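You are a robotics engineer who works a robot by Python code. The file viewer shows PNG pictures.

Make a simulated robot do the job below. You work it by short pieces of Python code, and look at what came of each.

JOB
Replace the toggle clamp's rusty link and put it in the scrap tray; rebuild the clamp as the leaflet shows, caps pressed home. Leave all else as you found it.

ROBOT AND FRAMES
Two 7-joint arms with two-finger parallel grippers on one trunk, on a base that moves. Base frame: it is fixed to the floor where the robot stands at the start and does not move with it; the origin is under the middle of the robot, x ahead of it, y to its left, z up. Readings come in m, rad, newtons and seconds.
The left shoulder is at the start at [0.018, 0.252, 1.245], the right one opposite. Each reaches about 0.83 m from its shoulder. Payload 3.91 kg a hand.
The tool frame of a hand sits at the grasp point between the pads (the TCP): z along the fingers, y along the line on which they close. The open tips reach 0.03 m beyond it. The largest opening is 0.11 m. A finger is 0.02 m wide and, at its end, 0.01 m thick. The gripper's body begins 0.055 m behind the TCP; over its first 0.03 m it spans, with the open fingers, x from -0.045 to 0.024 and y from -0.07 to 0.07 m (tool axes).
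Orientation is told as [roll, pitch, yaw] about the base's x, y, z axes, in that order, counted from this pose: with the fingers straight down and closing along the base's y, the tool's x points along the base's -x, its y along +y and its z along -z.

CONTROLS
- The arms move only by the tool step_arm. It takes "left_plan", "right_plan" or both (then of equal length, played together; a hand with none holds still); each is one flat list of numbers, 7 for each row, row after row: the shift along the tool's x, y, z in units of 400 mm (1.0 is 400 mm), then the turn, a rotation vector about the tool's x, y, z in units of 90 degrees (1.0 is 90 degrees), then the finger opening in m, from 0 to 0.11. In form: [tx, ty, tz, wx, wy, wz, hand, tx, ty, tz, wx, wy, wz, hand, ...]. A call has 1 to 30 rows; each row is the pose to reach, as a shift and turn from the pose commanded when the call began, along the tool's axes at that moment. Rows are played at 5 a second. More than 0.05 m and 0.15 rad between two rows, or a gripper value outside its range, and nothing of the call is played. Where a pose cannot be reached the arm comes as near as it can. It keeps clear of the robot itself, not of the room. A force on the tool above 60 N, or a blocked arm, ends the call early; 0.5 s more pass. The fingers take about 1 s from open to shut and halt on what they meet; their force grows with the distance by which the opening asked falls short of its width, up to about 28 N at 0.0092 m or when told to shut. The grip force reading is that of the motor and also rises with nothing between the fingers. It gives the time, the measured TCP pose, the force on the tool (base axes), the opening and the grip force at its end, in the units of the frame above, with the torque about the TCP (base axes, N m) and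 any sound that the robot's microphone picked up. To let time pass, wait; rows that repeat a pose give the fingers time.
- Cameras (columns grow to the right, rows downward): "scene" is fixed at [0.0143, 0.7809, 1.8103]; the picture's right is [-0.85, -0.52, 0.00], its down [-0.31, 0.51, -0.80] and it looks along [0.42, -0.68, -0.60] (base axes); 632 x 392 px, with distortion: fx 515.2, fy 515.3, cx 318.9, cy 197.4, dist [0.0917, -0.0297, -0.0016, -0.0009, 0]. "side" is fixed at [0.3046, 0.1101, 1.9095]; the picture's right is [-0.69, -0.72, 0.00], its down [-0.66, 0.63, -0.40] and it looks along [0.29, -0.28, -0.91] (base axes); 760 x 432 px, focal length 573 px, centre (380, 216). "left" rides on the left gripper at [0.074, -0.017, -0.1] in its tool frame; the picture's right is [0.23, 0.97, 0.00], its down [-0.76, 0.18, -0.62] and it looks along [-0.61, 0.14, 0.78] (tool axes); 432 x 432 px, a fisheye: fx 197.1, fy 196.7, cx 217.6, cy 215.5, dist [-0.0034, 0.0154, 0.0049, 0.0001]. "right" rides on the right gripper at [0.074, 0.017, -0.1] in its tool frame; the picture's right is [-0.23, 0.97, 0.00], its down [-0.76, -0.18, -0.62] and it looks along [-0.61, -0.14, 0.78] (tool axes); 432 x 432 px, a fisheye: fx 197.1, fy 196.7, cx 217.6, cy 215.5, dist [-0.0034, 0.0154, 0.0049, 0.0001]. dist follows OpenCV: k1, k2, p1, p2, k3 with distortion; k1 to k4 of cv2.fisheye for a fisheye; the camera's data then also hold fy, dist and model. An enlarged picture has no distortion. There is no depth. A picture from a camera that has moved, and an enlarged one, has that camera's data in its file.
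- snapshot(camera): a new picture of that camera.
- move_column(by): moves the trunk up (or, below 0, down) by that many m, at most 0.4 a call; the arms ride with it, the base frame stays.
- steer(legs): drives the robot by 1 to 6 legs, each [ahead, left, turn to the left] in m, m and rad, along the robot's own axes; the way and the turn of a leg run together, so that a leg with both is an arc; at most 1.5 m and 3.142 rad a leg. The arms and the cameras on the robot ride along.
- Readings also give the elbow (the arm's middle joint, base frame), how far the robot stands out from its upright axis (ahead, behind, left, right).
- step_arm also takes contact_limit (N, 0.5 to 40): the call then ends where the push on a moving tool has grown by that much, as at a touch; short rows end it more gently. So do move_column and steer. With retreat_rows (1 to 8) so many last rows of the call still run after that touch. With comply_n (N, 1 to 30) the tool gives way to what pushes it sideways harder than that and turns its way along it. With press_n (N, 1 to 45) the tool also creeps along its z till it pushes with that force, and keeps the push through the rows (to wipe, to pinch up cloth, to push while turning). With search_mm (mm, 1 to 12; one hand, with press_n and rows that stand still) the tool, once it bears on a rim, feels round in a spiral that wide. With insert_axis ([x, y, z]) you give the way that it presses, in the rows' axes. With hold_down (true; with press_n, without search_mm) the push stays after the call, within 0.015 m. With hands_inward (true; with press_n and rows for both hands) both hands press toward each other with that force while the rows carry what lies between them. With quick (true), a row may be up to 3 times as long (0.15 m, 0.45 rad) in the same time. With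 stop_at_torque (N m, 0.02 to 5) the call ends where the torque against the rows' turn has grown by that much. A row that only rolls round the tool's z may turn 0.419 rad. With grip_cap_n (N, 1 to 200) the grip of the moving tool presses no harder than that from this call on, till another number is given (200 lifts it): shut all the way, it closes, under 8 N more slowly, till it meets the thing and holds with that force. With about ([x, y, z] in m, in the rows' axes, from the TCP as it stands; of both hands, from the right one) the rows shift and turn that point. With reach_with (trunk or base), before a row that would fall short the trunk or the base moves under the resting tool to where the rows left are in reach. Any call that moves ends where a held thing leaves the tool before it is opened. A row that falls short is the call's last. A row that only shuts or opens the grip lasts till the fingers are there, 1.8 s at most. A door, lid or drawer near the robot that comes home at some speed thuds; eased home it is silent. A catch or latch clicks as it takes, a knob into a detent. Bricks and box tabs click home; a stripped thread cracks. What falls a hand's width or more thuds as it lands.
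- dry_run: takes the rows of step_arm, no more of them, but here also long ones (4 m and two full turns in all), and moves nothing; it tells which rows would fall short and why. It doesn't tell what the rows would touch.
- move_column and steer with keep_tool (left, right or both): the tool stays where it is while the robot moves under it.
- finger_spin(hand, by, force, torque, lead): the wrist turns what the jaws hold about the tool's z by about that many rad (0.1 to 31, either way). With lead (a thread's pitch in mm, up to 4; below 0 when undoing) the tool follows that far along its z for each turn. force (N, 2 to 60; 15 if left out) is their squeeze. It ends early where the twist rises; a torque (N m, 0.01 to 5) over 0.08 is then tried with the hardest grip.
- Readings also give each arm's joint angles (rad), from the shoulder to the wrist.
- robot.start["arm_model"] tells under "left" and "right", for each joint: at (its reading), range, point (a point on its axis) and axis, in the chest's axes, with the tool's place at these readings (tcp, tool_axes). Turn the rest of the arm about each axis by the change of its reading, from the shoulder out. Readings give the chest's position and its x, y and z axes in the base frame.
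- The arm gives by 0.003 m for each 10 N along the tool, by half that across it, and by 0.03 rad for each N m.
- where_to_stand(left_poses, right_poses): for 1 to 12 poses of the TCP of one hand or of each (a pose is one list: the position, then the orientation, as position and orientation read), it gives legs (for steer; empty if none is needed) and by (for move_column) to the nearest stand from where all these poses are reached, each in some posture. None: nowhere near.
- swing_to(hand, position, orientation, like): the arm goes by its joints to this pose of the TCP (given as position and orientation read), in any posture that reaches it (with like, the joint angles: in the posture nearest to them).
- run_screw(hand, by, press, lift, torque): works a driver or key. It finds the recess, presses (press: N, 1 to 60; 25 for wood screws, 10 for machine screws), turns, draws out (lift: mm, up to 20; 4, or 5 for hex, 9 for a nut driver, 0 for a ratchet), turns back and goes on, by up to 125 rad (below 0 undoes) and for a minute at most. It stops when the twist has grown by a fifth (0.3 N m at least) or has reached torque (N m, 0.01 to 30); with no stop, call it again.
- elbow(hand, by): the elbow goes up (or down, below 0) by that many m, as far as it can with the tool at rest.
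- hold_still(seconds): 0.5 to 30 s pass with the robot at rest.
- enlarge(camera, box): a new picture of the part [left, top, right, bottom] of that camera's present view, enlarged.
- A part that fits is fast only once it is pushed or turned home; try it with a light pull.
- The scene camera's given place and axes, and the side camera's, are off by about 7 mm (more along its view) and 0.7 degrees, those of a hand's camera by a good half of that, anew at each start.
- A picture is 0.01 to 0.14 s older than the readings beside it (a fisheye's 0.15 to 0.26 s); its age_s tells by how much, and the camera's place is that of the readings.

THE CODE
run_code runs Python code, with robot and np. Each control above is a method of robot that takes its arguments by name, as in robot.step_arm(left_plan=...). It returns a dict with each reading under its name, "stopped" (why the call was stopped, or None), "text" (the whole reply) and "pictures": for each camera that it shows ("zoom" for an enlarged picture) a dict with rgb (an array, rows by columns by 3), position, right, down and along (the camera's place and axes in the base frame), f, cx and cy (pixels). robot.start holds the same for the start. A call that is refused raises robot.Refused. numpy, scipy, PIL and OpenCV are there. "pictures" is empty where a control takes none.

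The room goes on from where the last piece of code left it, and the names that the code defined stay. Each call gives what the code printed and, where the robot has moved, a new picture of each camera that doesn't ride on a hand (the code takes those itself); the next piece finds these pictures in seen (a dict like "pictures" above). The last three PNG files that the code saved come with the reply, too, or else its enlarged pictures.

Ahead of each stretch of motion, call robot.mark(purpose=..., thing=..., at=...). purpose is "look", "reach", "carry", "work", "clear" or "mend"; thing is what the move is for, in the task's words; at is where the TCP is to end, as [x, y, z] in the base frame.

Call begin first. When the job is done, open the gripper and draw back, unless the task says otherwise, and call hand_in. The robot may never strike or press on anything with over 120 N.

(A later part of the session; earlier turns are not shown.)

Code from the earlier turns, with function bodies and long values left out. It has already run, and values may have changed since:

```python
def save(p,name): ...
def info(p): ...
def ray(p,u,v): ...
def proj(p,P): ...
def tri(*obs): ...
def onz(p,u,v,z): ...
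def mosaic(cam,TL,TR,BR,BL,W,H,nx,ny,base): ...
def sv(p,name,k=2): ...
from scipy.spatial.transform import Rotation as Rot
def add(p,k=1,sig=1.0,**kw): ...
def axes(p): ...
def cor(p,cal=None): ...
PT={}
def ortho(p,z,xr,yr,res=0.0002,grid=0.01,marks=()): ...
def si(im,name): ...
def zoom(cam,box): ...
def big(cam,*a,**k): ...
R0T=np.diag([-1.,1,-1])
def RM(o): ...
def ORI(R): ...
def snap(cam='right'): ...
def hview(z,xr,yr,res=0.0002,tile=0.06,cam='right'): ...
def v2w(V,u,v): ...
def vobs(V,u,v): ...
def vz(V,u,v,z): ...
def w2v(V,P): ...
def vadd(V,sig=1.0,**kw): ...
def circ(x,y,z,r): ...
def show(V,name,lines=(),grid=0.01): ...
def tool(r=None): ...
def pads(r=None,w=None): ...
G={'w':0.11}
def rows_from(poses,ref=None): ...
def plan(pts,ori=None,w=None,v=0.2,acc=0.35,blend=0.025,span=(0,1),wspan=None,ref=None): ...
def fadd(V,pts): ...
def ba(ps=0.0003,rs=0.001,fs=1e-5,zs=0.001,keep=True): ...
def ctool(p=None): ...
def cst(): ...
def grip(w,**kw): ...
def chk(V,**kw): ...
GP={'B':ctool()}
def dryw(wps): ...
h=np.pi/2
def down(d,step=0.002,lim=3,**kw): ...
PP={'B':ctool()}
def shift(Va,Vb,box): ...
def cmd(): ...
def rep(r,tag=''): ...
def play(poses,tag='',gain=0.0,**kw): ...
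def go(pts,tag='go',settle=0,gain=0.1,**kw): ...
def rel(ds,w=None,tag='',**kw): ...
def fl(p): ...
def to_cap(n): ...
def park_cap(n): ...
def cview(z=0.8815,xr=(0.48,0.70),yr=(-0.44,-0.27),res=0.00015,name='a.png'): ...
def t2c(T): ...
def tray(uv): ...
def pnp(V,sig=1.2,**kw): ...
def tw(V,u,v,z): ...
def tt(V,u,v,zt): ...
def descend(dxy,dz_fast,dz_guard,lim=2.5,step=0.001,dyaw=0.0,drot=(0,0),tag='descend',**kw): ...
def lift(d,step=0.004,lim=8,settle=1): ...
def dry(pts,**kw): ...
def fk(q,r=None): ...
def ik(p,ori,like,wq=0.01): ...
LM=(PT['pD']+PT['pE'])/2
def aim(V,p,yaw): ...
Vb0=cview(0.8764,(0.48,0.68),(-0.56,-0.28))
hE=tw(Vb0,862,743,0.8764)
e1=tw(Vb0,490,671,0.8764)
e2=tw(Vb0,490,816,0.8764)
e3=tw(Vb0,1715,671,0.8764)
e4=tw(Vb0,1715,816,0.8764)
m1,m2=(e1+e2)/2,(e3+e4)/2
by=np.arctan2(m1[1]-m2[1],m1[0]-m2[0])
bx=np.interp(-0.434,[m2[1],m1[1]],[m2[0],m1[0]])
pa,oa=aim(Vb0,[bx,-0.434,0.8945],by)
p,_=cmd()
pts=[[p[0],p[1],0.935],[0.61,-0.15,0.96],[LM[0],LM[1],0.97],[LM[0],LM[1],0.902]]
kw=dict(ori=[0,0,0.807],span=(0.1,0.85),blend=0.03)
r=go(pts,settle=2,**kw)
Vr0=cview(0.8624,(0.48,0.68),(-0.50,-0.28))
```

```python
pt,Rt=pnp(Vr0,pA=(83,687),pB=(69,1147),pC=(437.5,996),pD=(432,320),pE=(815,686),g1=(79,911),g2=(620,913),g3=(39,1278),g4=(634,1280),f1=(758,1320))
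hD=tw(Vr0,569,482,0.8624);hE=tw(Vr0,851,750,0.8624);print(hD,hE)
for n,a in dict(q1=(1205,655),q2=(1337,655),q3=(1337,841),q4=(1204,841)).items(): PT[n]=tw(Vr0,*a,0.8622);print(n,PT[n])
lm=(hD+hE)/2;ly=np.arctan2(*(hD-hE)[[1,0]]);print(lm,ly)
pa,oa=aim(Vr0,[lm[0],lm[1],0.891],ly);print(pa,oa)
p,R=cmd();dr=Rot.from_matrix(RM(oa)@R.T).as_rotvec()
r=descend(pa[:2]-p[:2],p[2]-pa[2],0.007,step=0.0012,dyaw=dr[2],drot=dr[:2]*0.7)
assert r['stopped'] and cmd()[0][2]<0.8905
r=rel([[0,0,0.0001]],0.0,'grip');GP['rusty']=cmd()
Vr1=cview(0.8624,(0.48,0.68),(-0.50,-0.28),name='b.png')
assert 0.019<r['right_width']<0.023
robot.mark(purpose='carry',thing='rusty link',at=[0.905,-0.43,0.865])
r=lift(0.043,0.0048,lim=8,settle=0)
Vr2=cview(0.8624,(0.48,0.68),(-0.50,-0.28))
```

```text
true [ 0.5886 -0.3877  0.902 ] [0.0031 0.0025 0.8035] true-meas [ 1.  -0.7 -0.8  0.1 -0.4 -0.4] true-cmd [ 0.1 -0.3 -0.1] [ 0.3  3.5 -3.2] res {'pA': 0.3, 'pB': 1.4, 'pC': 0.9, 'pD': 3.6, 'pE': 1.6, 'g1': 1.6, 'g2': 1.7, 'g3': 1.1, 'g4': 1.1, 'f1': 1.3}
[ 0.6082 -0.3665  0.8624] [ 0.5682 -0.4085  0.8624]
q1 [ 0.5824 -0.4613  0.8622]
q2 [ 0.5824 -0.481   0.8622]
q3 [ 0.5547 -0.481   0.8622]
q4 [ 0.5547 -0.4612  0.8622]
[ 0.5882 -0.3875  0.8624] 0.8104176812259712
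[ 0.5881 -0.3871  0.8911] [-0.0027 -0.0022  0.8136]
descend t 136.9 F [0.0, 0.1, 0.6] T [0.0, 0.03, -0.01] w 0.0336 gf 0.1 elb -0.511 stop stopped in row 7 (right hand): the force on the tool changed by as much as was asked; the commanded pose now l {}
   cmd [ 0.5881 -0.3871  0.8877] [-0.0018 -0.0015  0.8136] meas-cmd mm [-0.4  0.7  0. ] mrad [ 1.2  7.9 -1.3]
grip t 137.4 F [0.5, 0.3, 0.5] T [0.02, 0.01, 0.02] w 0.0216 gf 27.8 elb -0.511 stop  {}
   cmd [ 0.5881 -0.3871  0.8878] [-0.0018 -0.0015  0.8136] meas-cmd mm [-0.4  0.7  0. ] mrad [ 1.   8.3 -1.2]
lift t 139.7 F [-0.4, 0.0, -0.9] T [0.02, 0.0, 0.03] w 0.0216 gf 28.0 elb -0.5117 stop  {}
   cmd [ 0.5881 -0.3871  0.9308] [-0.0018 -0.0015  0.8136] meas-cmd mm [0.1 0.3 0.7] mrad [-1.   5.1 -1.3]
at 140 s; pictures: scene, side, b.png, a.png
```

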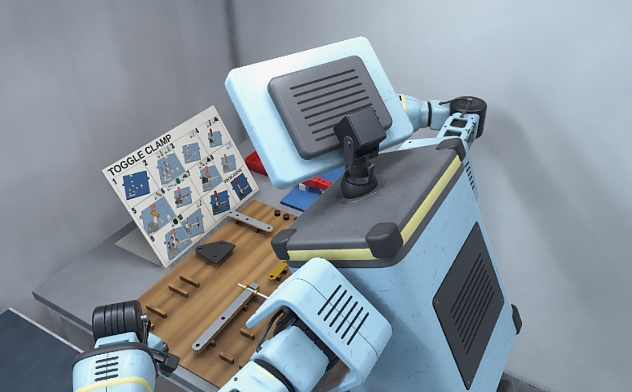

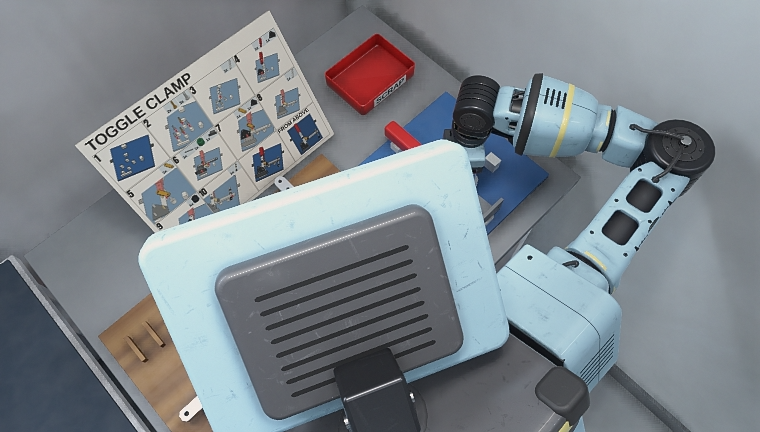

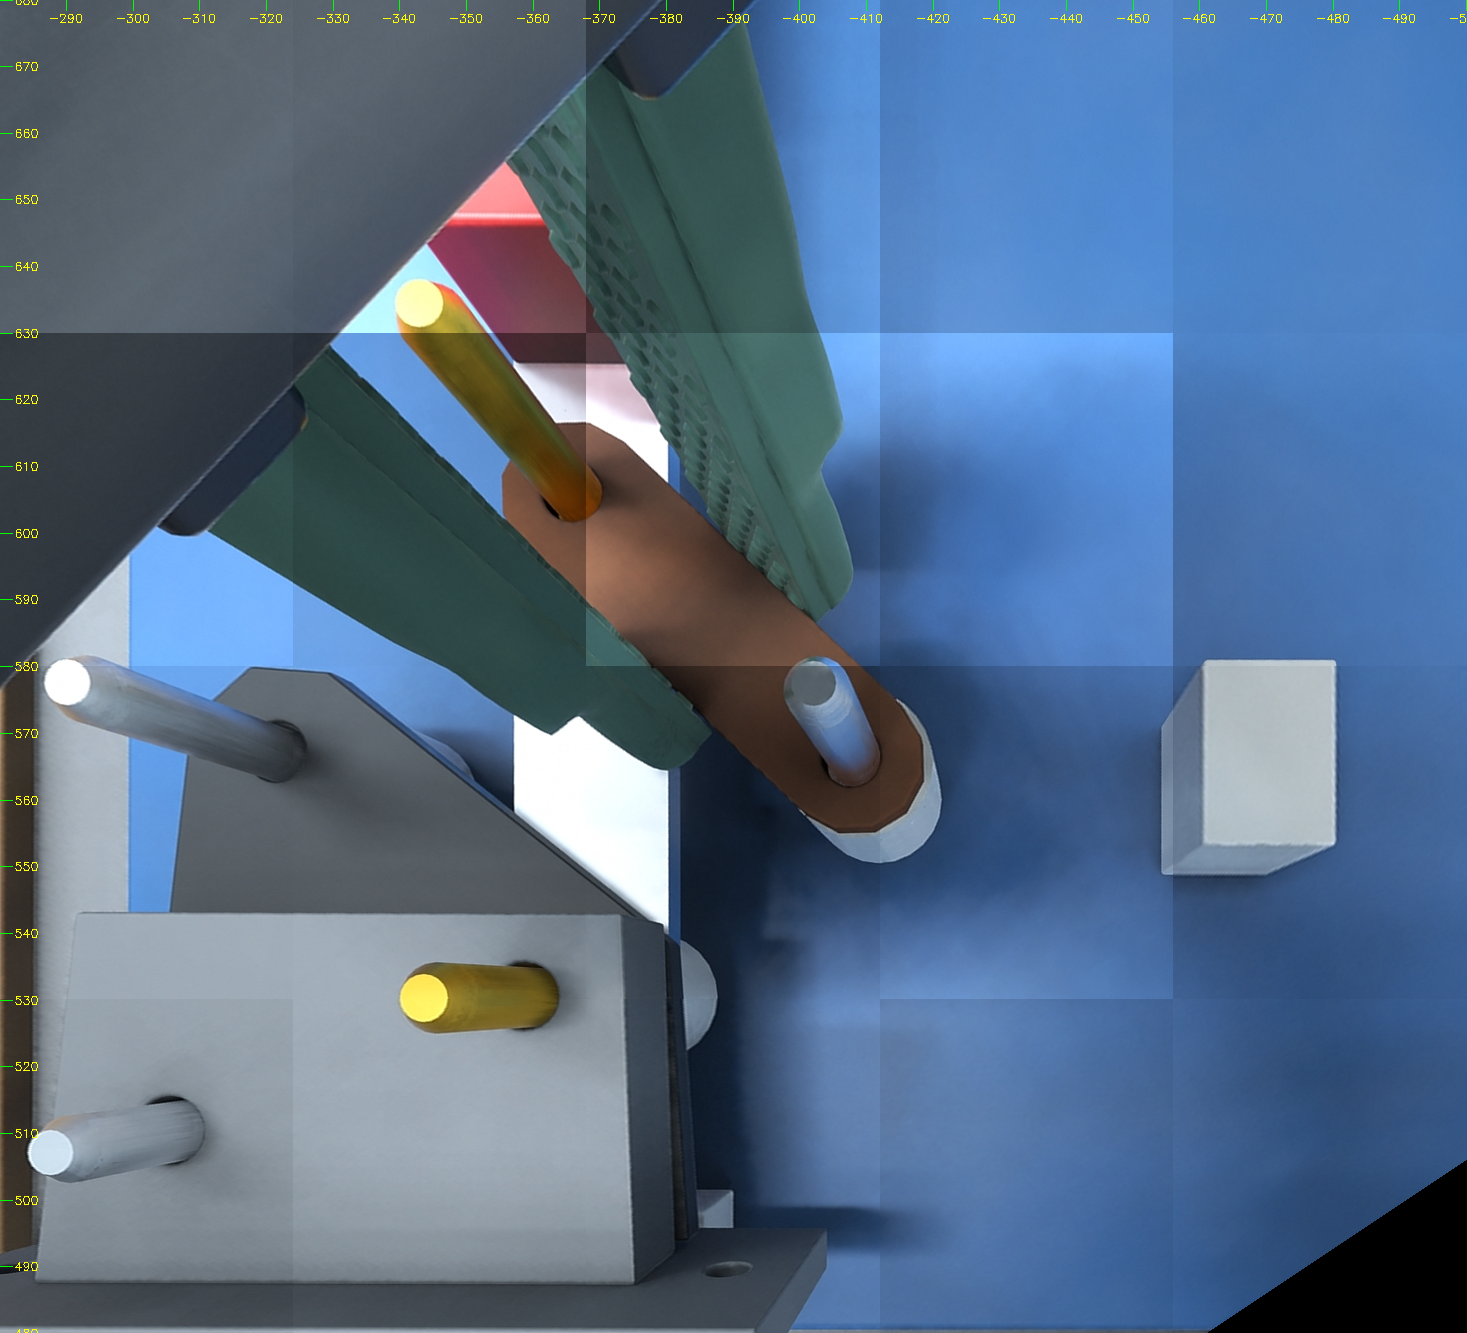

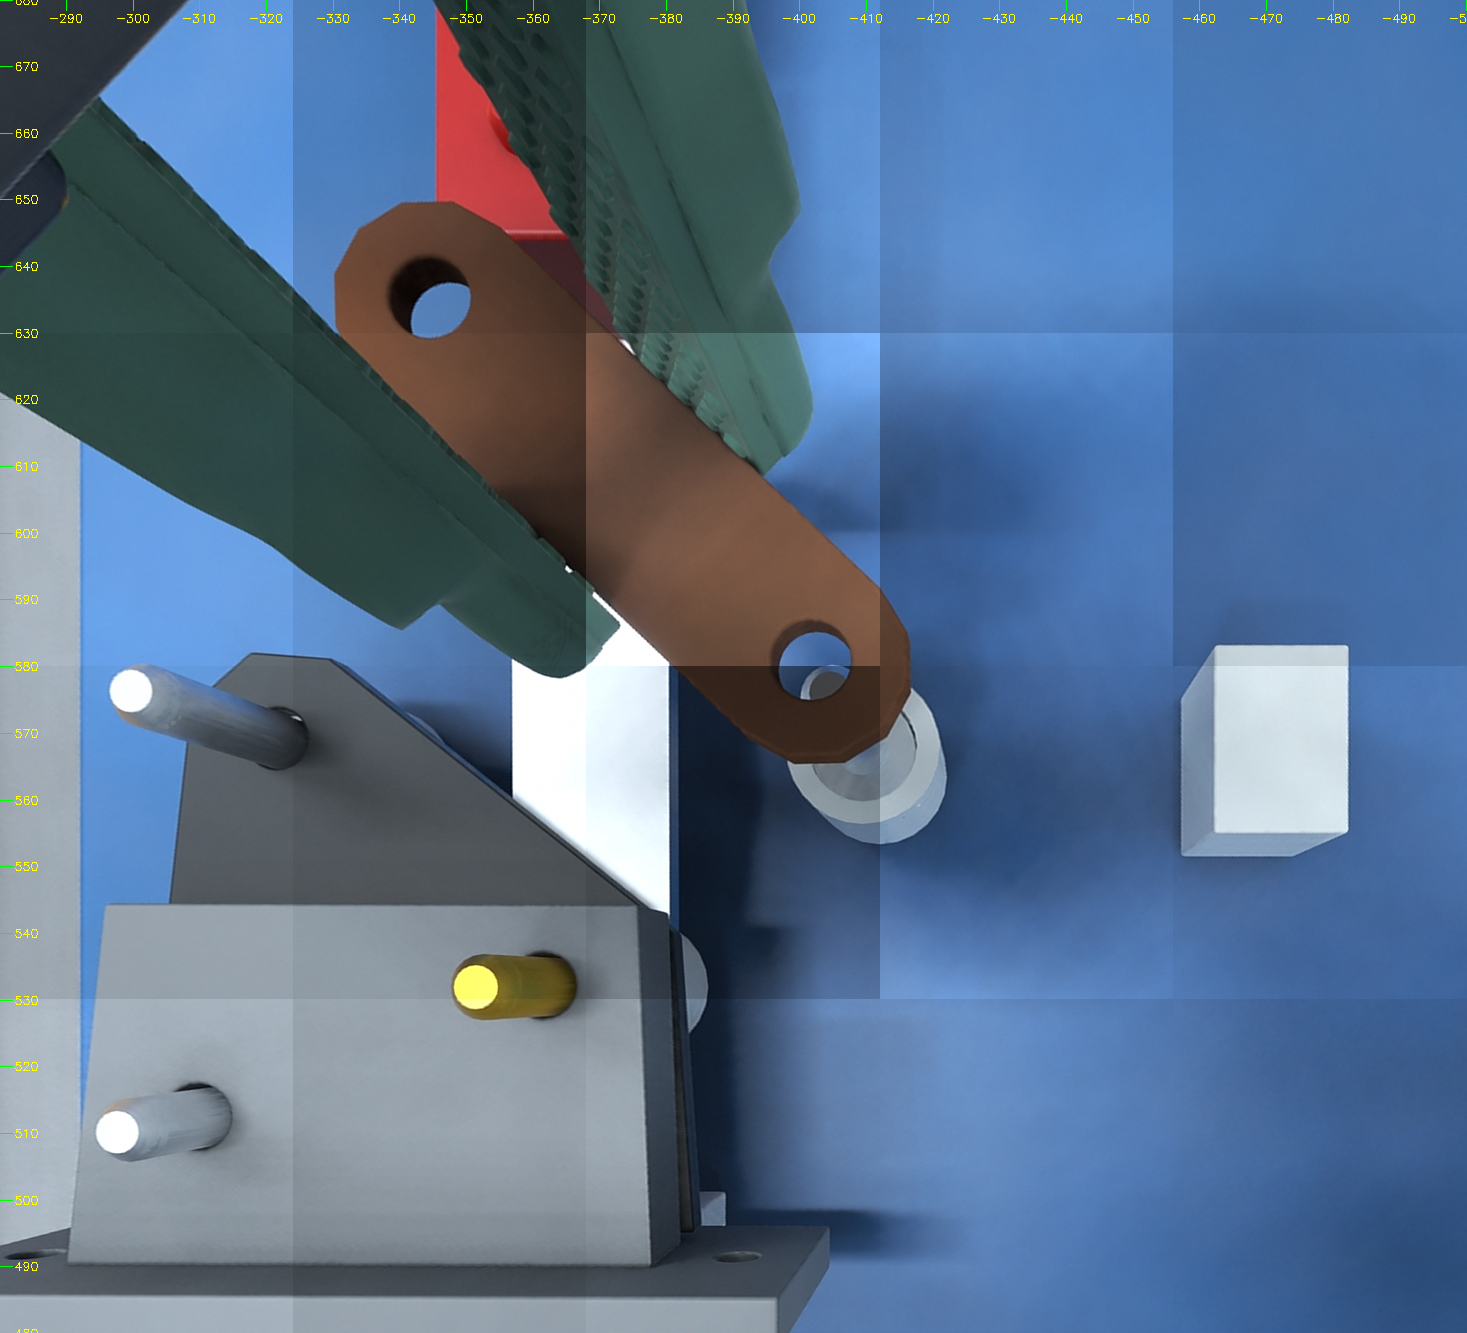

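```python
St=big('side',[318,25,422,122],6);si(ortho(St,0.857,(0.83,1.02),(-0.57,-0.34),0.00025,0.02),'a.png')
p,_=cmd()
for pitch in (-0.15,-0.25,-0.35):
    print(pitch,end=' ');dry([[p[0],p[1],0.965],[0.915,-0.435,0.93],[0.915,-0.435,0.868]],ori=[0,0,0] and ORI(Rot.from_rotvec([0,pitch,0]).as_matrix()@RM([0,0,h])),span=(0.07,0.8))
```

```text
-0.15 15 right hand would fall short: row 12, 13, 14, 15 (row 12: the arm is stretched; short by 0.014 m and 0.0 rad; the last pose is in reach with the trunk moved by -0.05 m; with reach_with the robot looks 
-0.25 15 every row is in reach
-0.35 15 every row is in reach
at 140 s; pictures: scene, side, a.png
```

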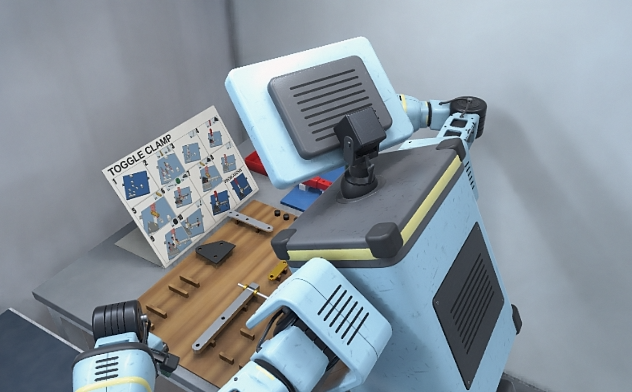

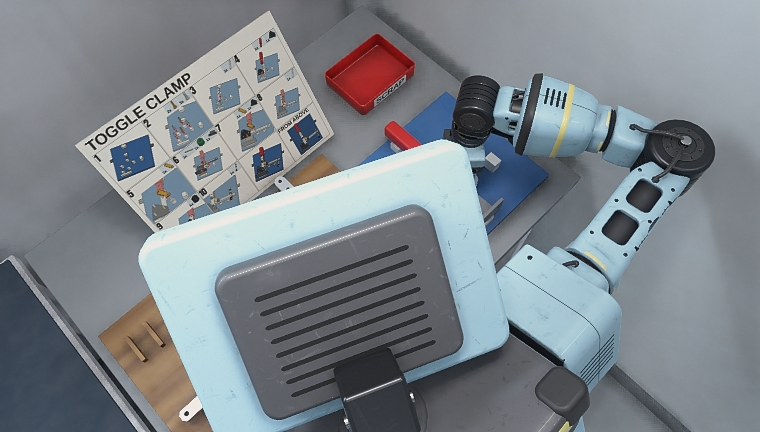

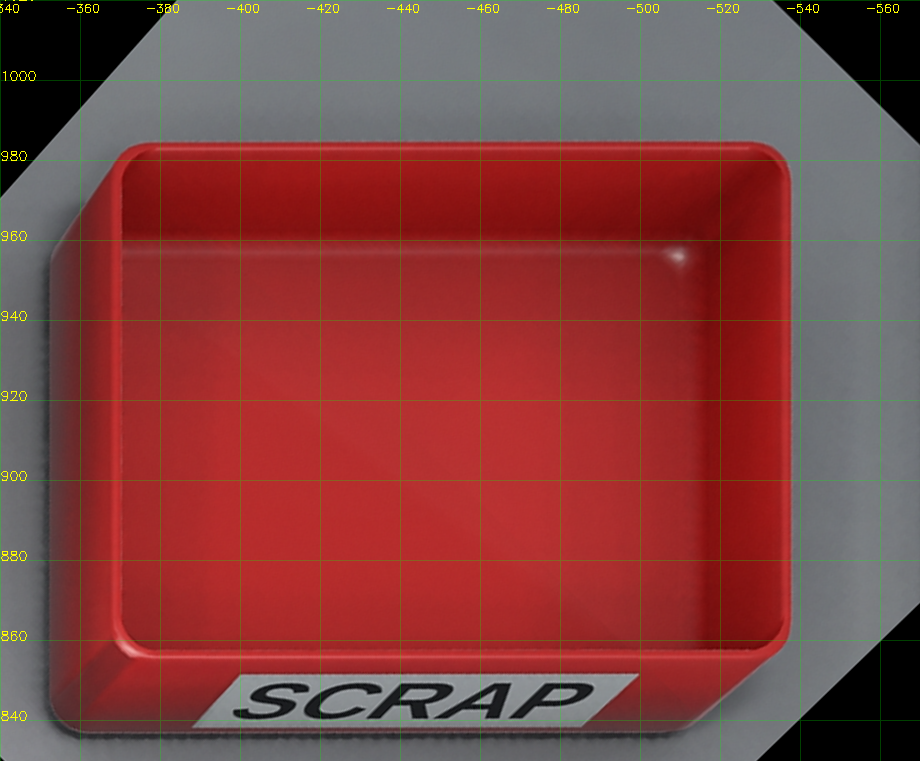

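```python
ot=ORI(Rot.from_rotvec([0,-0.26,0]).as_matrix()@RM([0,0,h]))
pts=[[p[0],p[1],0.97],[0.908,-0.435,0.935],[0.908,-0.435,0.867]]
kw=dict(ori=ot,span=(0.07,0.8))
assert dry(pts[:2]+[[0.908,-0.435,0.856]],**kw)
r=go(pts,**kw);assert r['stopped'] is None;print(r['right_joint angles'])
r=down(0.012,0.002,lim=2.5)
robot.mark(purpose='clear',thing='rusty link',at=[0.90,-0.435,0.94])
r=rel([[0,0,0.0015]],0.032,'open')
sv(snap(),'a.png')
```

```text
15 every row is in reach
go t 143.1 F [0.0, 0.2, -0.3] T [-0.01, 0.06, -0.02] w 0.0216 gf 27.4 elb -0.3636 stop  {}
   cmd [ 0.908 -0.435  0.867] [-0.26    0.      1.5708] meas-cmd mm [ 0.6  0.4 -0.5] mrad [-3.   1.4 -3. ]
[1.782, 0.67, -1.155, 0.569, 1.285, -1.274, -1.714]
down t 144.8 F [-0.4, 0.1, -0.5] T [0.0, 0.0, 0.04] w 0.0216 gf 28.5 elb -0.364 stop stopped in row 6 (right hand): the force on the tool changed by as much as was asked; the commanded pose now l {}
   cmd [ 0.9081 -0.435   0.8593] [-0.2599  0.0003  1.5705] meas-cmd mm [-0.5  0.5  0. ] mrad [-1.9  1.4 -3.5]
open t 145.6 F [-0.7, -0.2, 0.1] T [-0.01, 0.0, 0.02] w 0.0317 gf 0.1 elb -0.3616 stop  {}
   cmd [ 0.9081 -0.435   0.8608] [-0.2599  0.0003  1.5705] meas-cmd mm [ 0.7  0.4 -0.2] mrad [-2.4 -0.3 -2.9]
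at 146 s; pictures: scene, side, a.png
```

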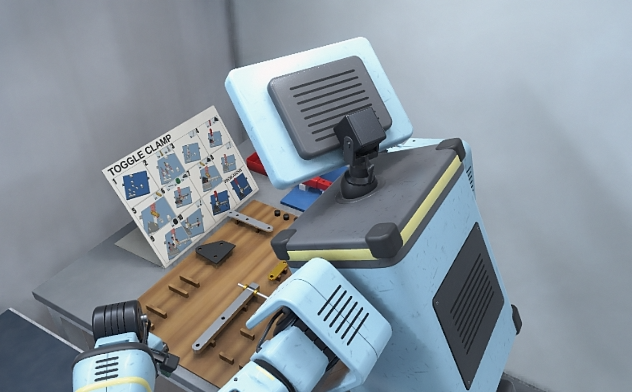

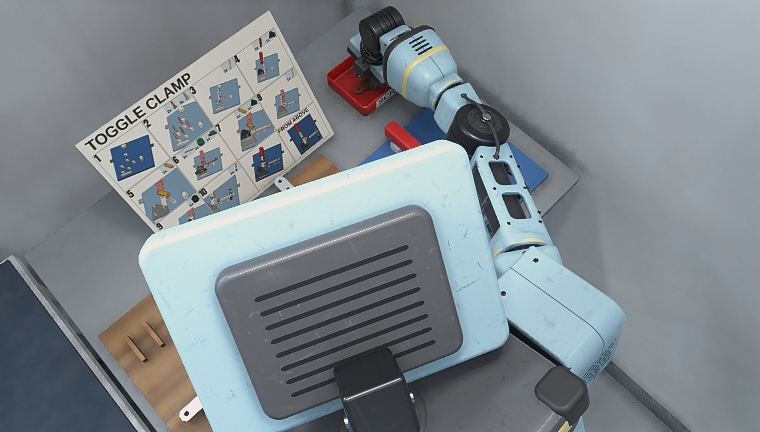

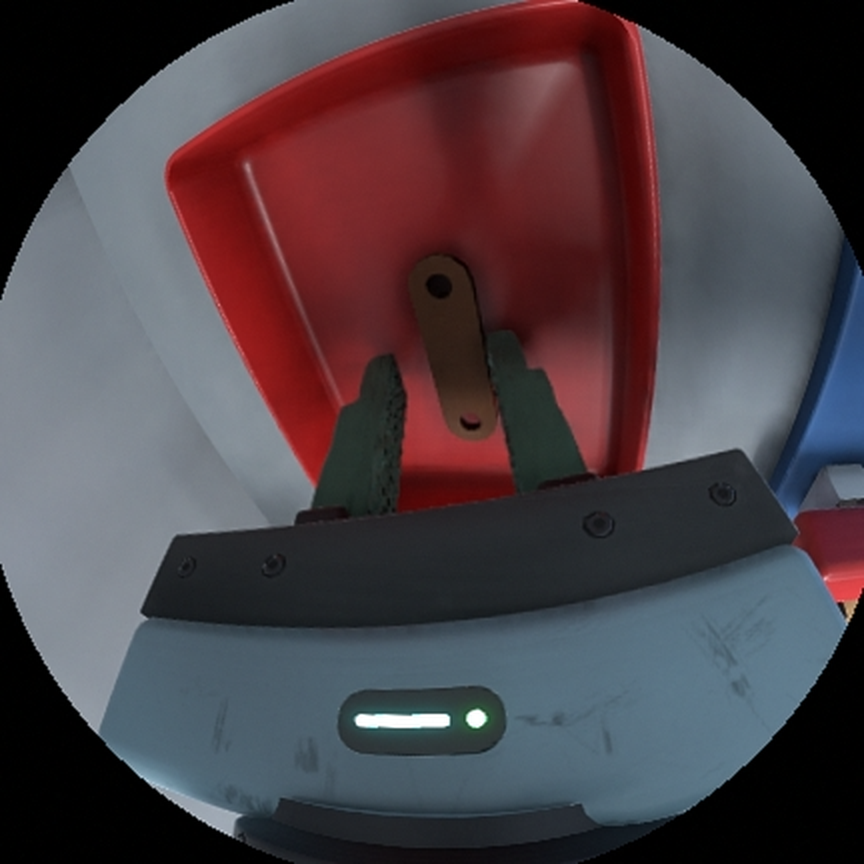

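```python
nm=(PT['n1']+PT['n2'])/2
robot.mark(purpose='reach',thing='new link',at=fl([nm[0],nm[1],0.872]))
pts=[[0.89,-0.435,0.965],[nm[0],nm[1],0.935],[nm[0],nm[1],0.885]]
kw=dict(ori=[0,0,h],span=(0.15,0.75),blend=0.04)
assert dry(pts,**kw)
r=go(pts,settle=2,**kw);print(r['right_joint angles'])
Vn0=cview(0.847,(0.45,0.68),(-0.14,0.08))
```

```text
23 every row is in reach
go t 150.6 F [0.4, -0.5, 0.0] T [0.02, -0.01, -0.02] w 0.0317 gf 0.0 elb -0.308 stop  {'right_mean force': [-0.07, 0.12, 0.39]}
   cmd [ 0.5938 -0.0017  0.885 ] [0.     0.     1.5708] meas-cmd mm [ 0.6 -0.5 -0.9] mrad [-1.7  1.5 -0.8]
[1.751, 0.492, -1.463, 2.155, 1.339, -1.684, 0.065]
at 151 s; pictures: scene, side, a.png
```

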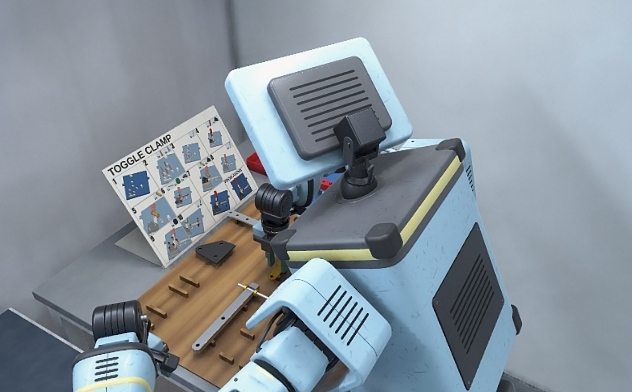

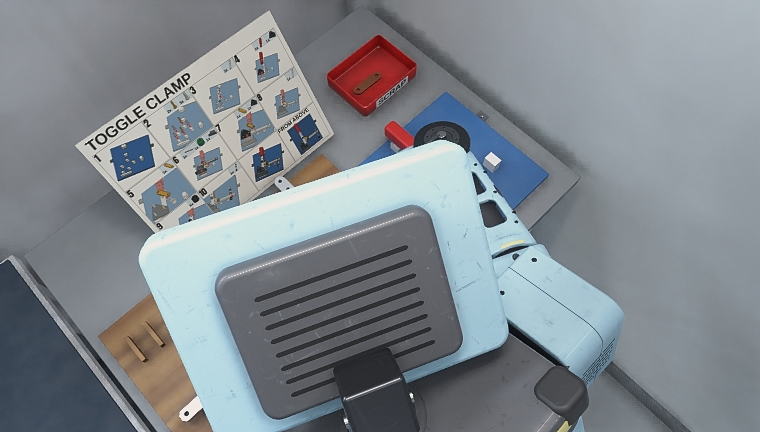

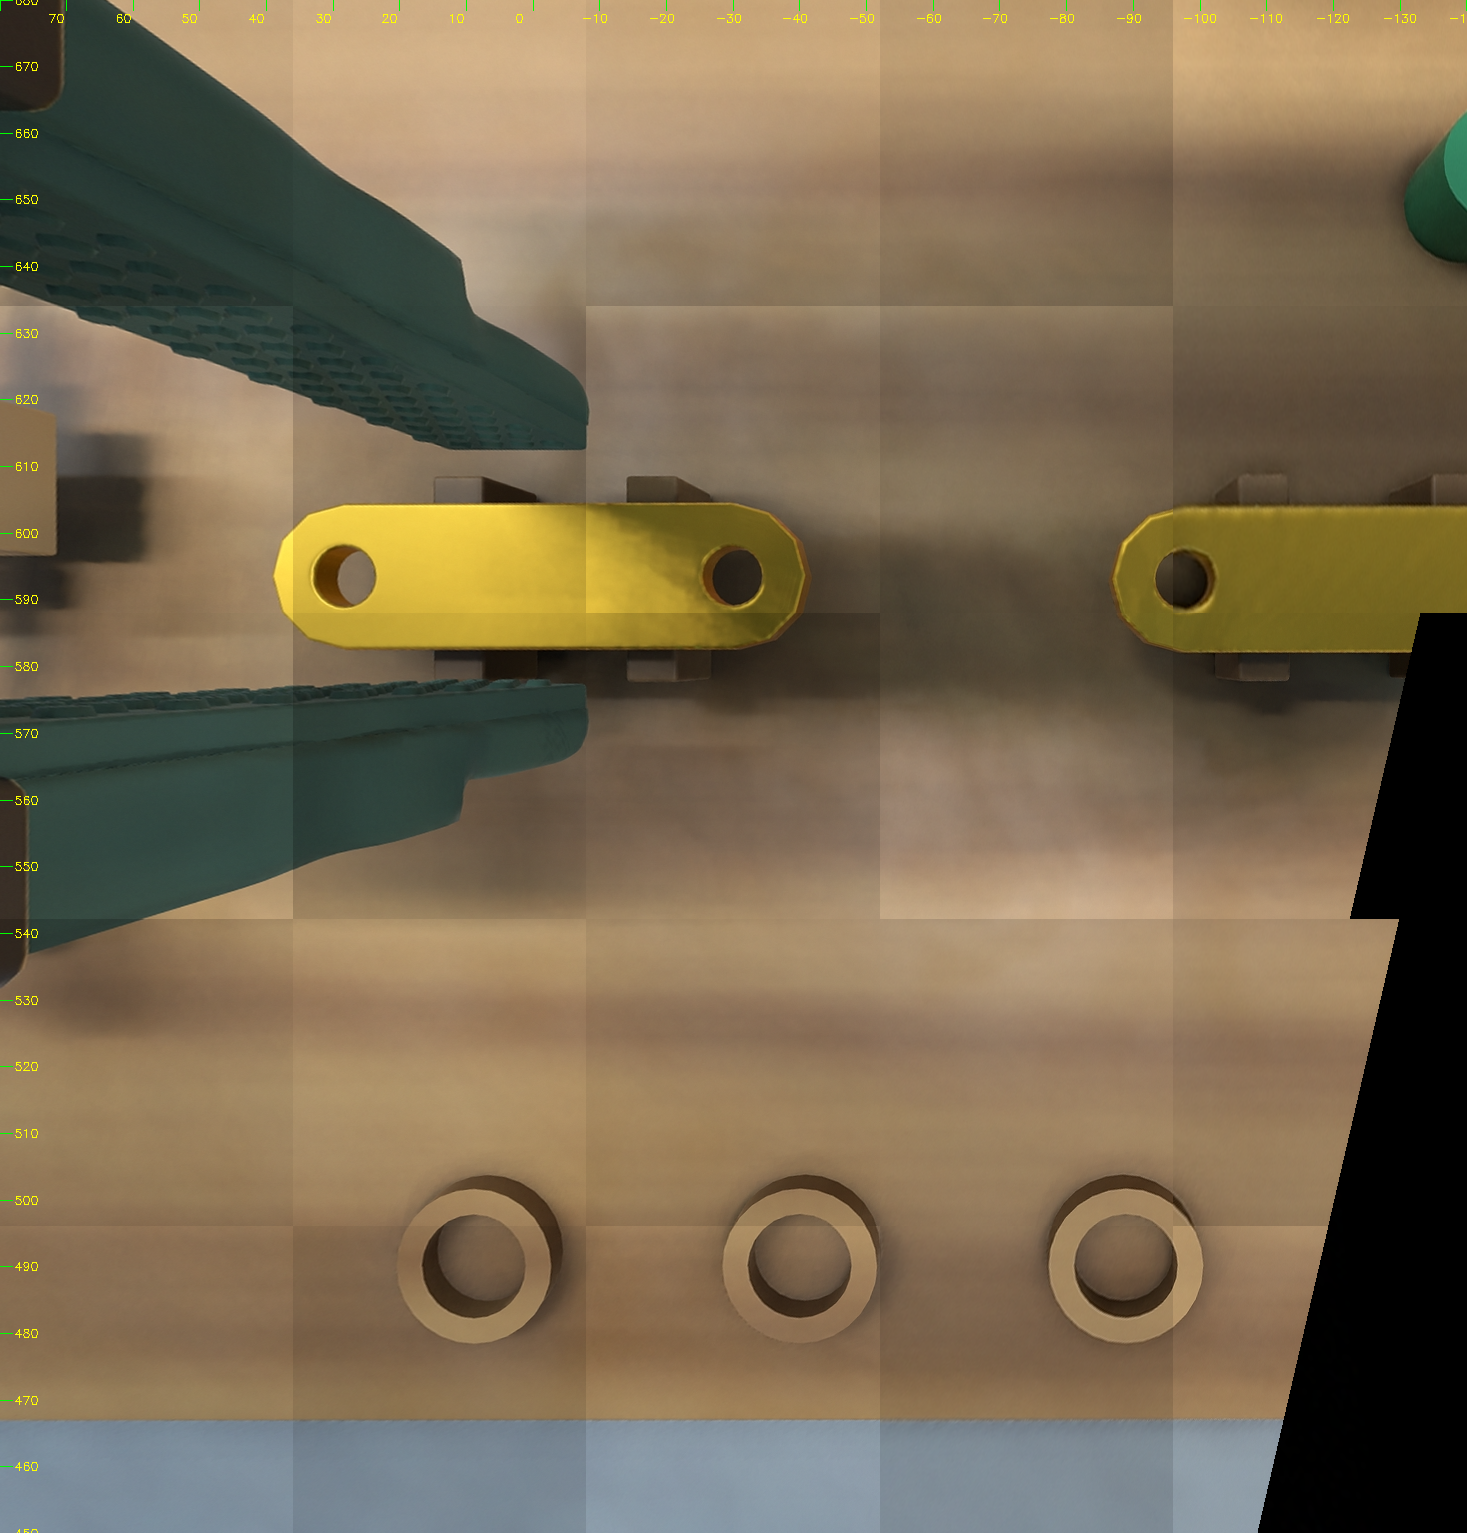

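```python
pt,Rt=pnp(Vn0,n2=(344,576),n1=(732,575),r5=(474,1266),r4=(800,1266),r3=(1126,1266))
a_=tw(Vn0,344,576,0.847);b_=tw(Vn0,732,575,0.847);m=(a_+b_)/2;yy=np.arctan2(*(a_-b_)[[1,0]]);print(a_,b_,yy,'old link hole',tw(Vn0,1186,579,0.847))
pa,oa=aim(Vn0,[m[0],m[1],0.8726],yy);print(pa,oa)
go([pa],ori=oa,acc=0.2,gain=0)
r=grip(0.0);GP['new']=cmd()
Vn1=cview(0.847,(0.45,0.68),(-0.14,0.08))
```

```text
true [ 0.5945 -0.0024  0.884 ] [0.0024 0.001  1.5689] true-meas [ 0.2 -0.7 -0.5  0.7  0.8 -1.1] true-cmd [ 0.6 -0.6 -0.9] [-0.9  2.2 -1.9] res {'n2': 1.2, 'n1': 0.6, 'r5': 0.9, 'r4': 0.3, 'r3': 0.5}
[0.5937 0.0274 0.847 ] [ 0.5938 -0.0306  0.847 ] 1.5722003173829073 old link hole [ 0.5931 -0.0984  0.847 ]
[ 0.5932 -0.001   0.8735] [-0.0022 -0.0008  1.5741]
go t 151.6 F [0.4, -0.3, -0.6] T [0.0, -0.02, 0.0] w 0.0317 gf 0.1 elb -0.3089 stop  {}
   cmd [ 0.5932 -0.001   0.8735] [-0.0022 -0.0008  1.5741] meas-cmd mm [-0.5 -0.1  0.2] mrad [ 0.9 -1.9  0.3]
grip t 152.2 F [0.5, -0.8, 0.3] T [0.01, 0.02, 0.02] w 0.0217 gf 27.8 elb -0.3088 stop  {'right_mean force': [-0.29, -0.06, 0.27]}
   cmd [ 0.5932 -0.001   0.8735] [-0.0022 -0.0008  1.5741] meas-cmd mm [-0.6 -0.   0.3] mrad [ 0.9 -1.7  0.4]
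at 152 s; pictures: scene, side, a.png
```

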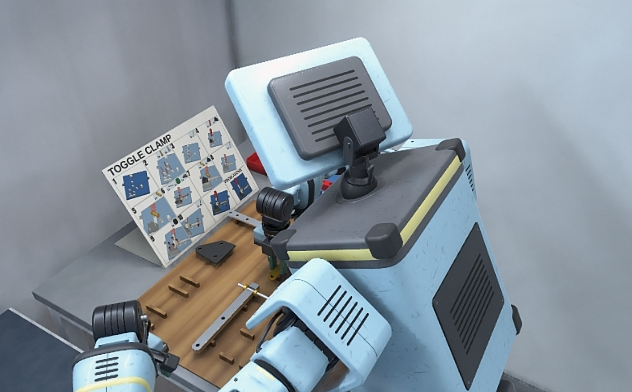

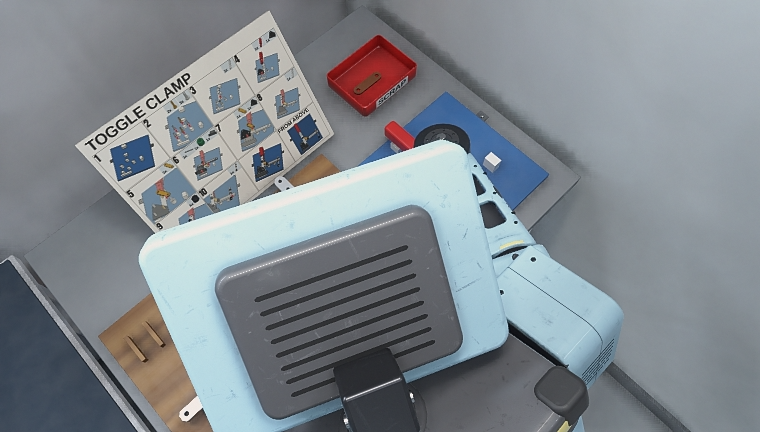

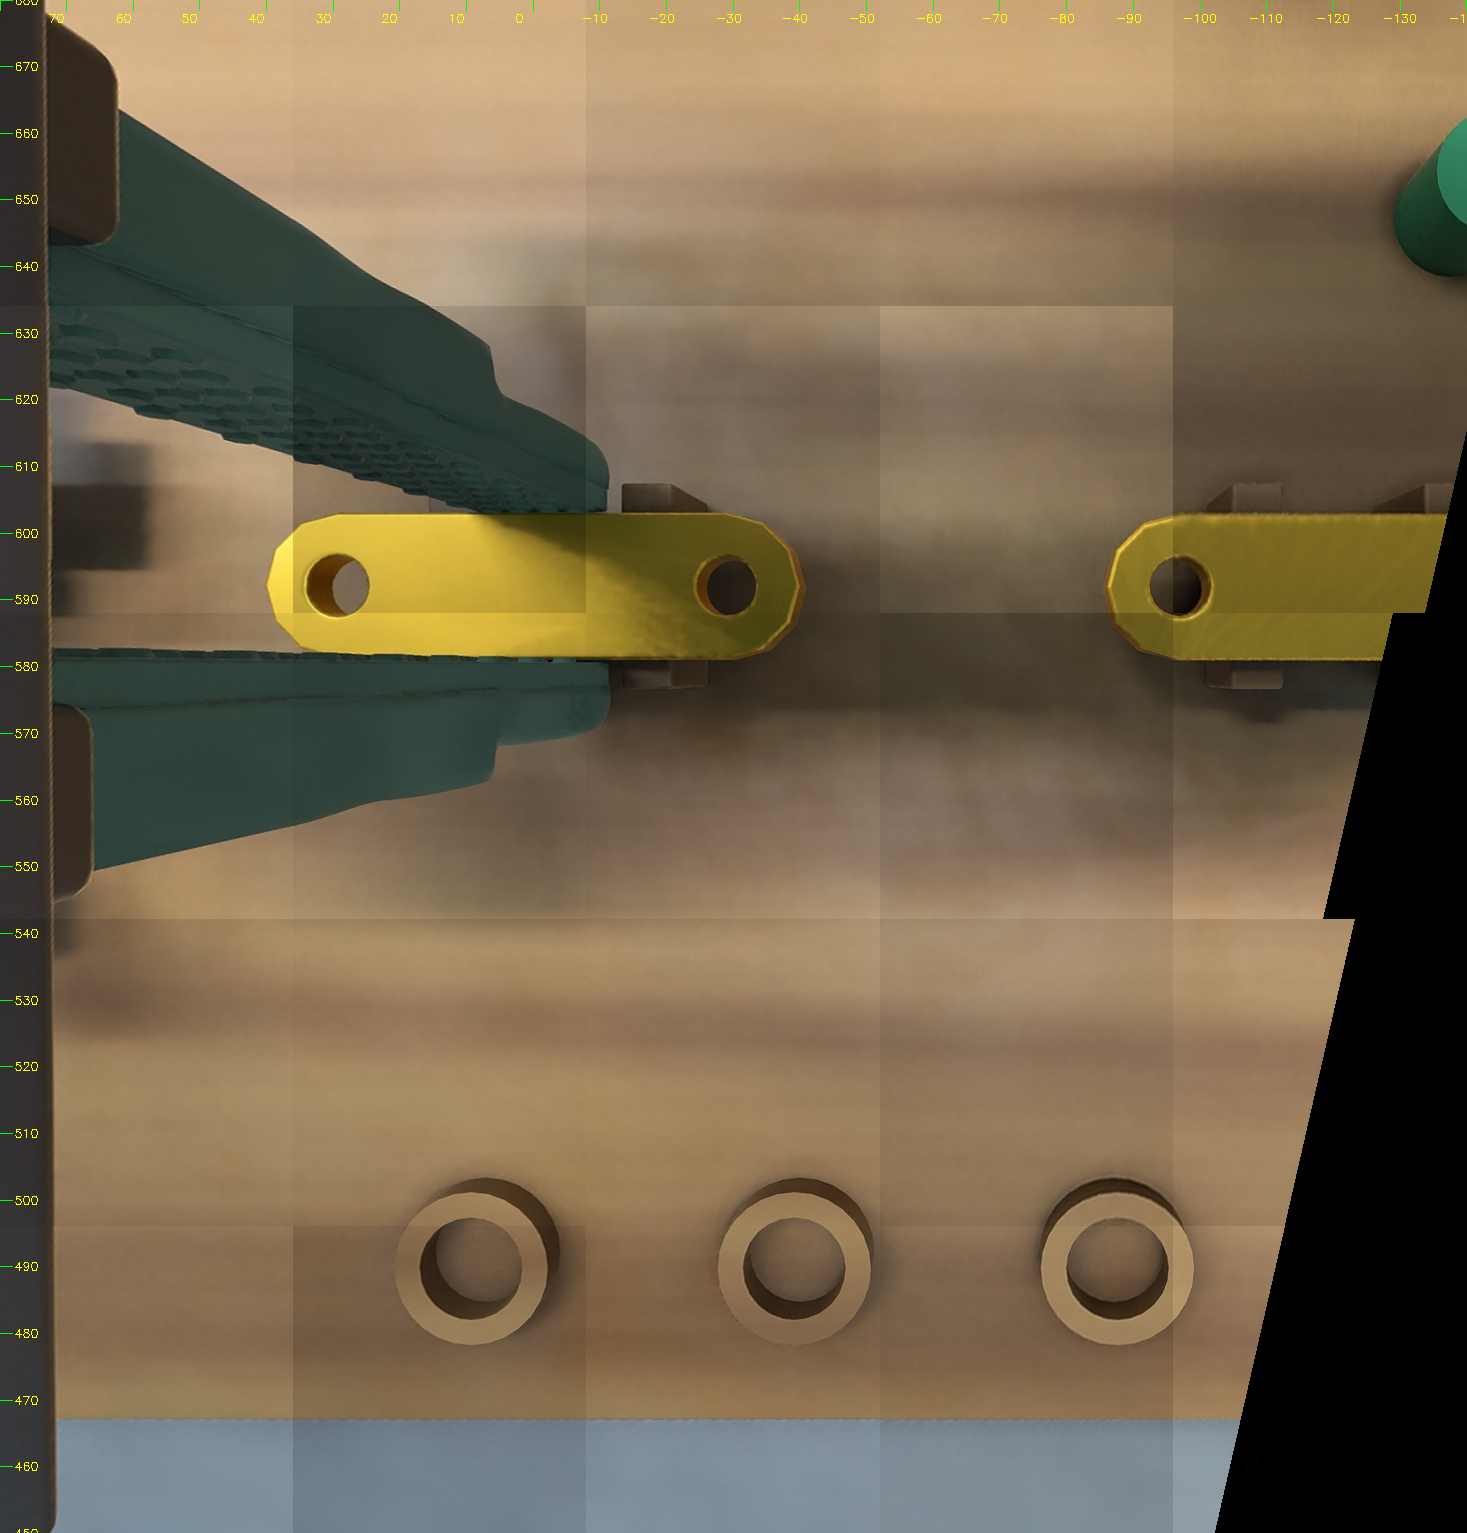

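```python
PT['ol']=tw(Vn0,1186,579,0.847)
pt,Rt=pnp(Vn1,r5=(471,1268),r4=(794,1268),r3=(1117.5,1268),ol=(1181,587),n2=(337,586),n1=(726,586))
def intool(V,u,v,z): p,R=V['true'];return R.T@(tw(V,u,v,z)-p)
HT=np.array([intool(Vn1,337,586,0.847),intool(Vn1,726,586,0.847)]);print(HT,np.linalg.norm(HT[0]-HT[1]))
def fit(HT,PW):
    """level tool pose (xy, yaw) that puts tool points HT over world points PW"""
    A=(np.asarray(HT)@R0T.T)[:,:2];B=np.asarray(PW)[:,:2];a,b=A-A.mean(0),B-B.mean(0)
    yaw=np.arctan2((a[:,0]*b[:,1]-a[:,1]*b[:,0]).sum(),(a*b).sum());Rz=Rot.from_rotvec([0,0,yaw]).as_matrix()[:2,:2]
    t=B.mean(0)-Rz@A.mean(0);print('fit',t,yaw,'res mm',((A@Rz.T+t-B)*1000).round(2).tolist());return t,yaw
t,yw=fit(HT,[PT['pD'],PT['pE']])
robot.mark(purpose='carry',thing='new link',at=fl([t[0],t[1],0.888]))
p,_=cmd()
pts=[[p[0],p[1],0.945],[t[0],t[1],0.975],[t[0],t[1],0.930]]
kw=dict(ori=[0,0,yw],span=(0.1,0.85))
assert dry(pts,**kw)
r=go(pts,settle=2,**kw)
Vn2=cview(0.8949,(0.48,0.66),(-0.50,-0.29))
```

```text
true [ 0.5935 -0.0017  0.8737] [-0.0006 -0.0017  1.5749] true-meas [ 1.5 -1.5 -0.5 -0.   3.3  0.4] true-cmd [ 0.4 -0.7  0.2] [0.9 1.6 0.8] res {'r5': 1.2, 'r4': 1.6, 'r3': 0.2, 'ol': 2.1, 'n2': 2.7, 'n1': 1.5}
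[[-0.0292 -0.      0.0268]
 [ 0.0289  0.0002  0.0267]] 0.058125744641751284
fit [ 0.5885 -0.3875] 0.8086170754364708 res mm [[0.09, 0.1], [-0.09, -0.1]]
18 every row is in reach
go t 156.3 F [-0.3, -0.3, -0.9] T [-0.01, -0.02, 0.02] w 0.0216 gf 28.0 elb -0.5097 stop  {'right_mean force': [-0.42, 0.23, -0.62]}
   cmd [ 0.5885 -0.3875  0.93  ] [0.     0.     0.8086] meas-cmd mm [-0.3  1.1  0.1] mrad [ 1.1  1.6 -0.8]
at 156 s; pictures: scene, side, a.png
```

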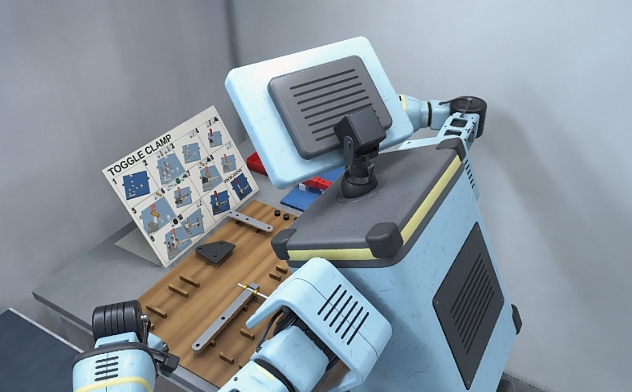

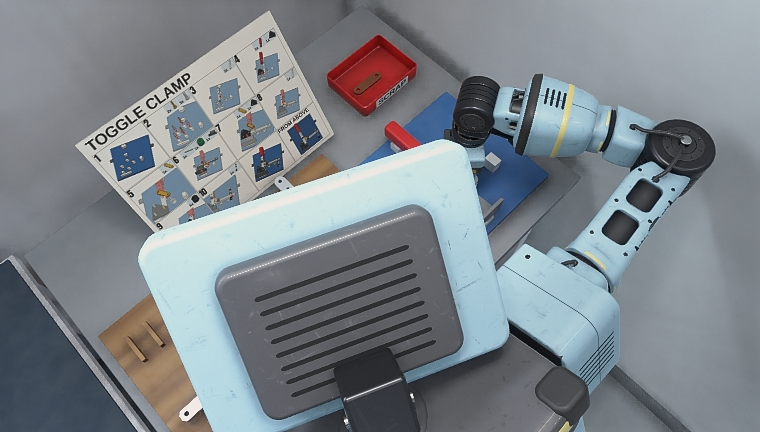

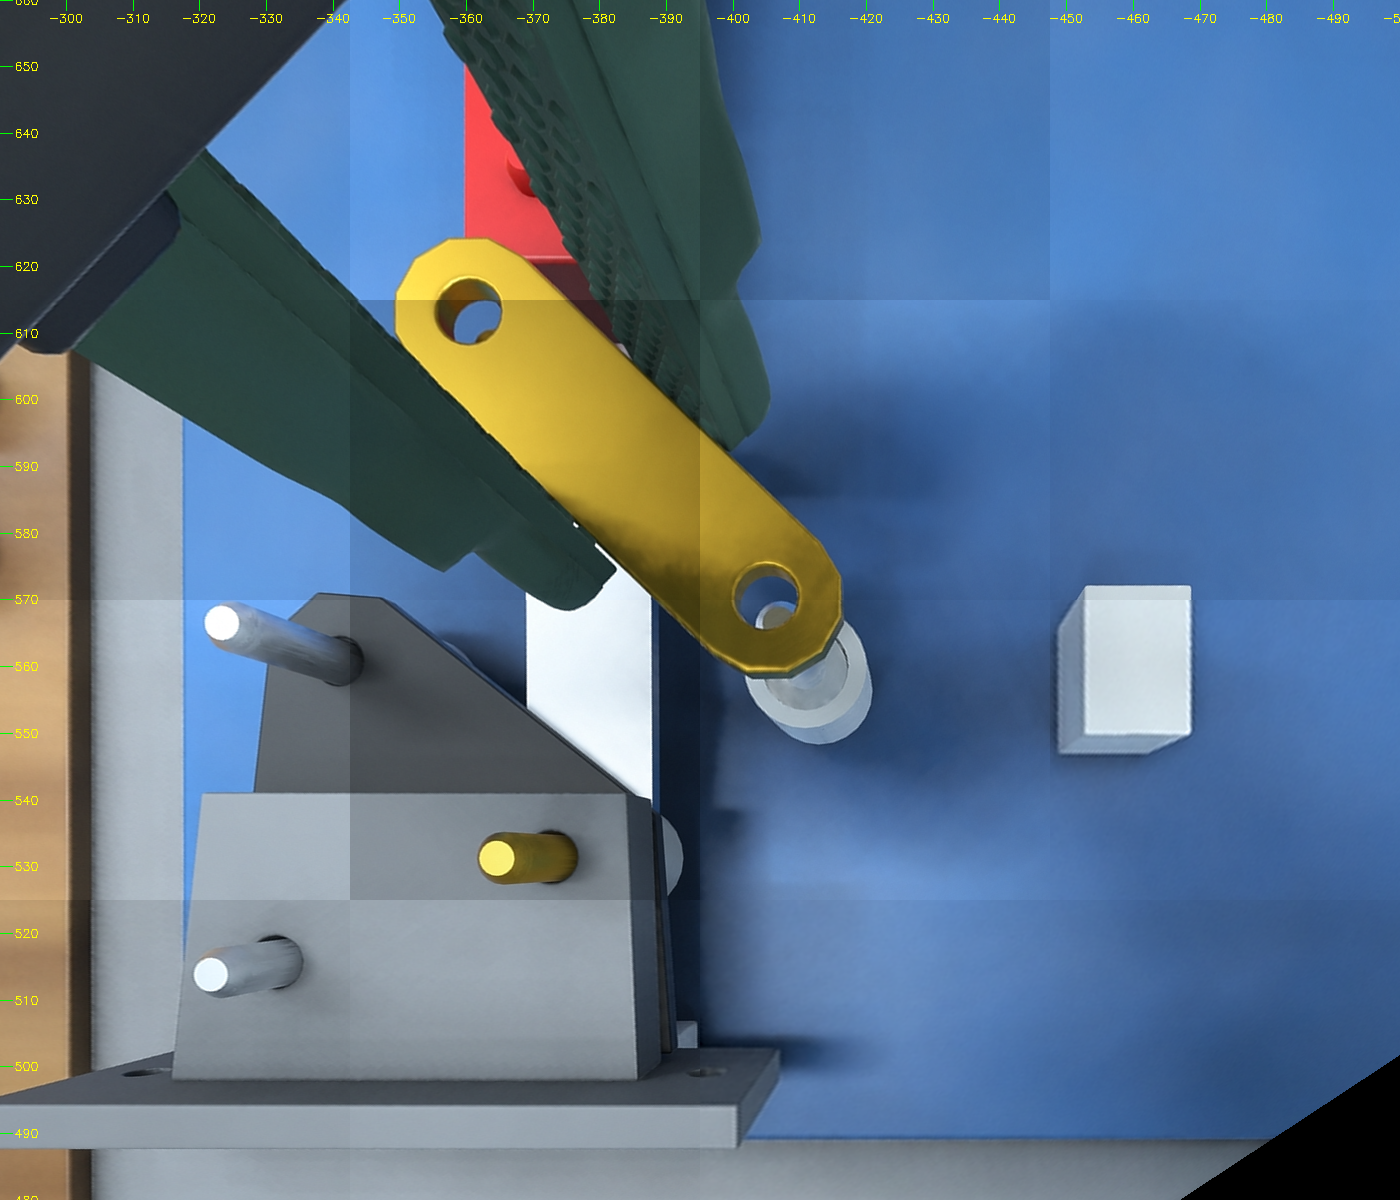

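```python
pt,Rt=pnp(Vn2,pA=(221.5,622),pB=(211,974),pC=(496.5,858),g1=(202,793),g2=(626,793),g3=(172,1079),g4=(638,1080),f1=(737,1105),f2=(737,1148),q1=(1085,586),q2=(1191,586),q3=(1191,735),q4=(1084,735))
HT2=np.array([tt(Vn2,468,311.5,0.0267),tt(Vn2,765.5,595.5,0.0267)]);print(HT2,np.linalg.norm(HT2[0]-HT2[1]))
print('holes world',pt+HT2@Rt.T,'pE seen',tw(Vn2,778,622,0.8899))
t,yw=fit(HT2,[PT['pD'],PT['pE']])
pa,oa=aim(Vn2,[t[0],t[1],pt[2]],yw);print(pa-cmd()[0],oa)
def insert(pa,oa,z_end,z_slow=None,lim=5,first=0.002,step=0.004,slow=0.0015,tag='insert'):
    p,R=cmd();R1_=RM(oa);zs=[p[2]-first];z_slow=z_end+0.006 if z_slow is None else z_slow
    while zs[-1]>z_end+1e-6: zs.append(max(z_end,zs[-1]-slow) if zs[-1]<=z_slow+1e-6 else max(z_slow,zs[-1]-step))
    return play([(np.array([pa[0],pa[1],z]),R1_,G['w']) for z in zs],tag,contact_limit=lim)
assert np.linalg.norm((pa-cmd()[0])[:2])<0.002
r=insert(pa,oa,0.8845,0.8915)
Vn3=cview(0.8624,(0.48,0.68),(-0.50,-0.28))
```

```text
true [ 0.5884 -0.3874  0.9295] [0.0008 0.0008 0.8066] true-meas [ 0.3 -2.  -0.2 -1.1 -0.5 -1.1] true-cmd [-0.  -0.1 -0.5] [-0.1  1.  -1.9] res {'pA': 0.4, 'pB': 1.0, 'pC': 0.5, 'g1': 0.5, 'g2': 1.5, 'g3': 0.8, 'g4': 0.3, 'f1': 0.4, 'f2': 1.1, 'q1': 1.0, 'q2': 0.3, 'q3': 0.6, 'q4': 1.2}
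[[-0.0292  0.      0.0267]
 [ 0.0288  0.      0.0267]] 0.057905293043589275
holes world [[ 0.6085 -0.3664  0.9028]
 [ 0.5685 -0.4082  0.9028]] pE seen [ 0.5683 -0.4079  0.8899]
fit [ 0.5884 -0.3875] 0.8041644412845288 res mm [[0.02, 0.02], [-0.02, -0.02]]
[-0.     -0.0001  0.    ] [-0.0007 -0.0008  0.8061]
insert t 159.8 F [-0.8, -0.1, -0.4] T [0.0, 0.0, -0.04] w 0.0216 gf 28.0 elb -0.5137 stop stopped in row 15 (right hand): the force on the tool changed by as much as was asked; the commanded pose now  {}
   cmd [ 0.5885 -0.3875  0.8897] [-0.0007 -0.0008  0.8061] meas-cmd mm [-1.1 -0.3 -0. ] mrad [-0.3  1.  -1.6]
at 160 s; pictures: scene, side, a.png
```

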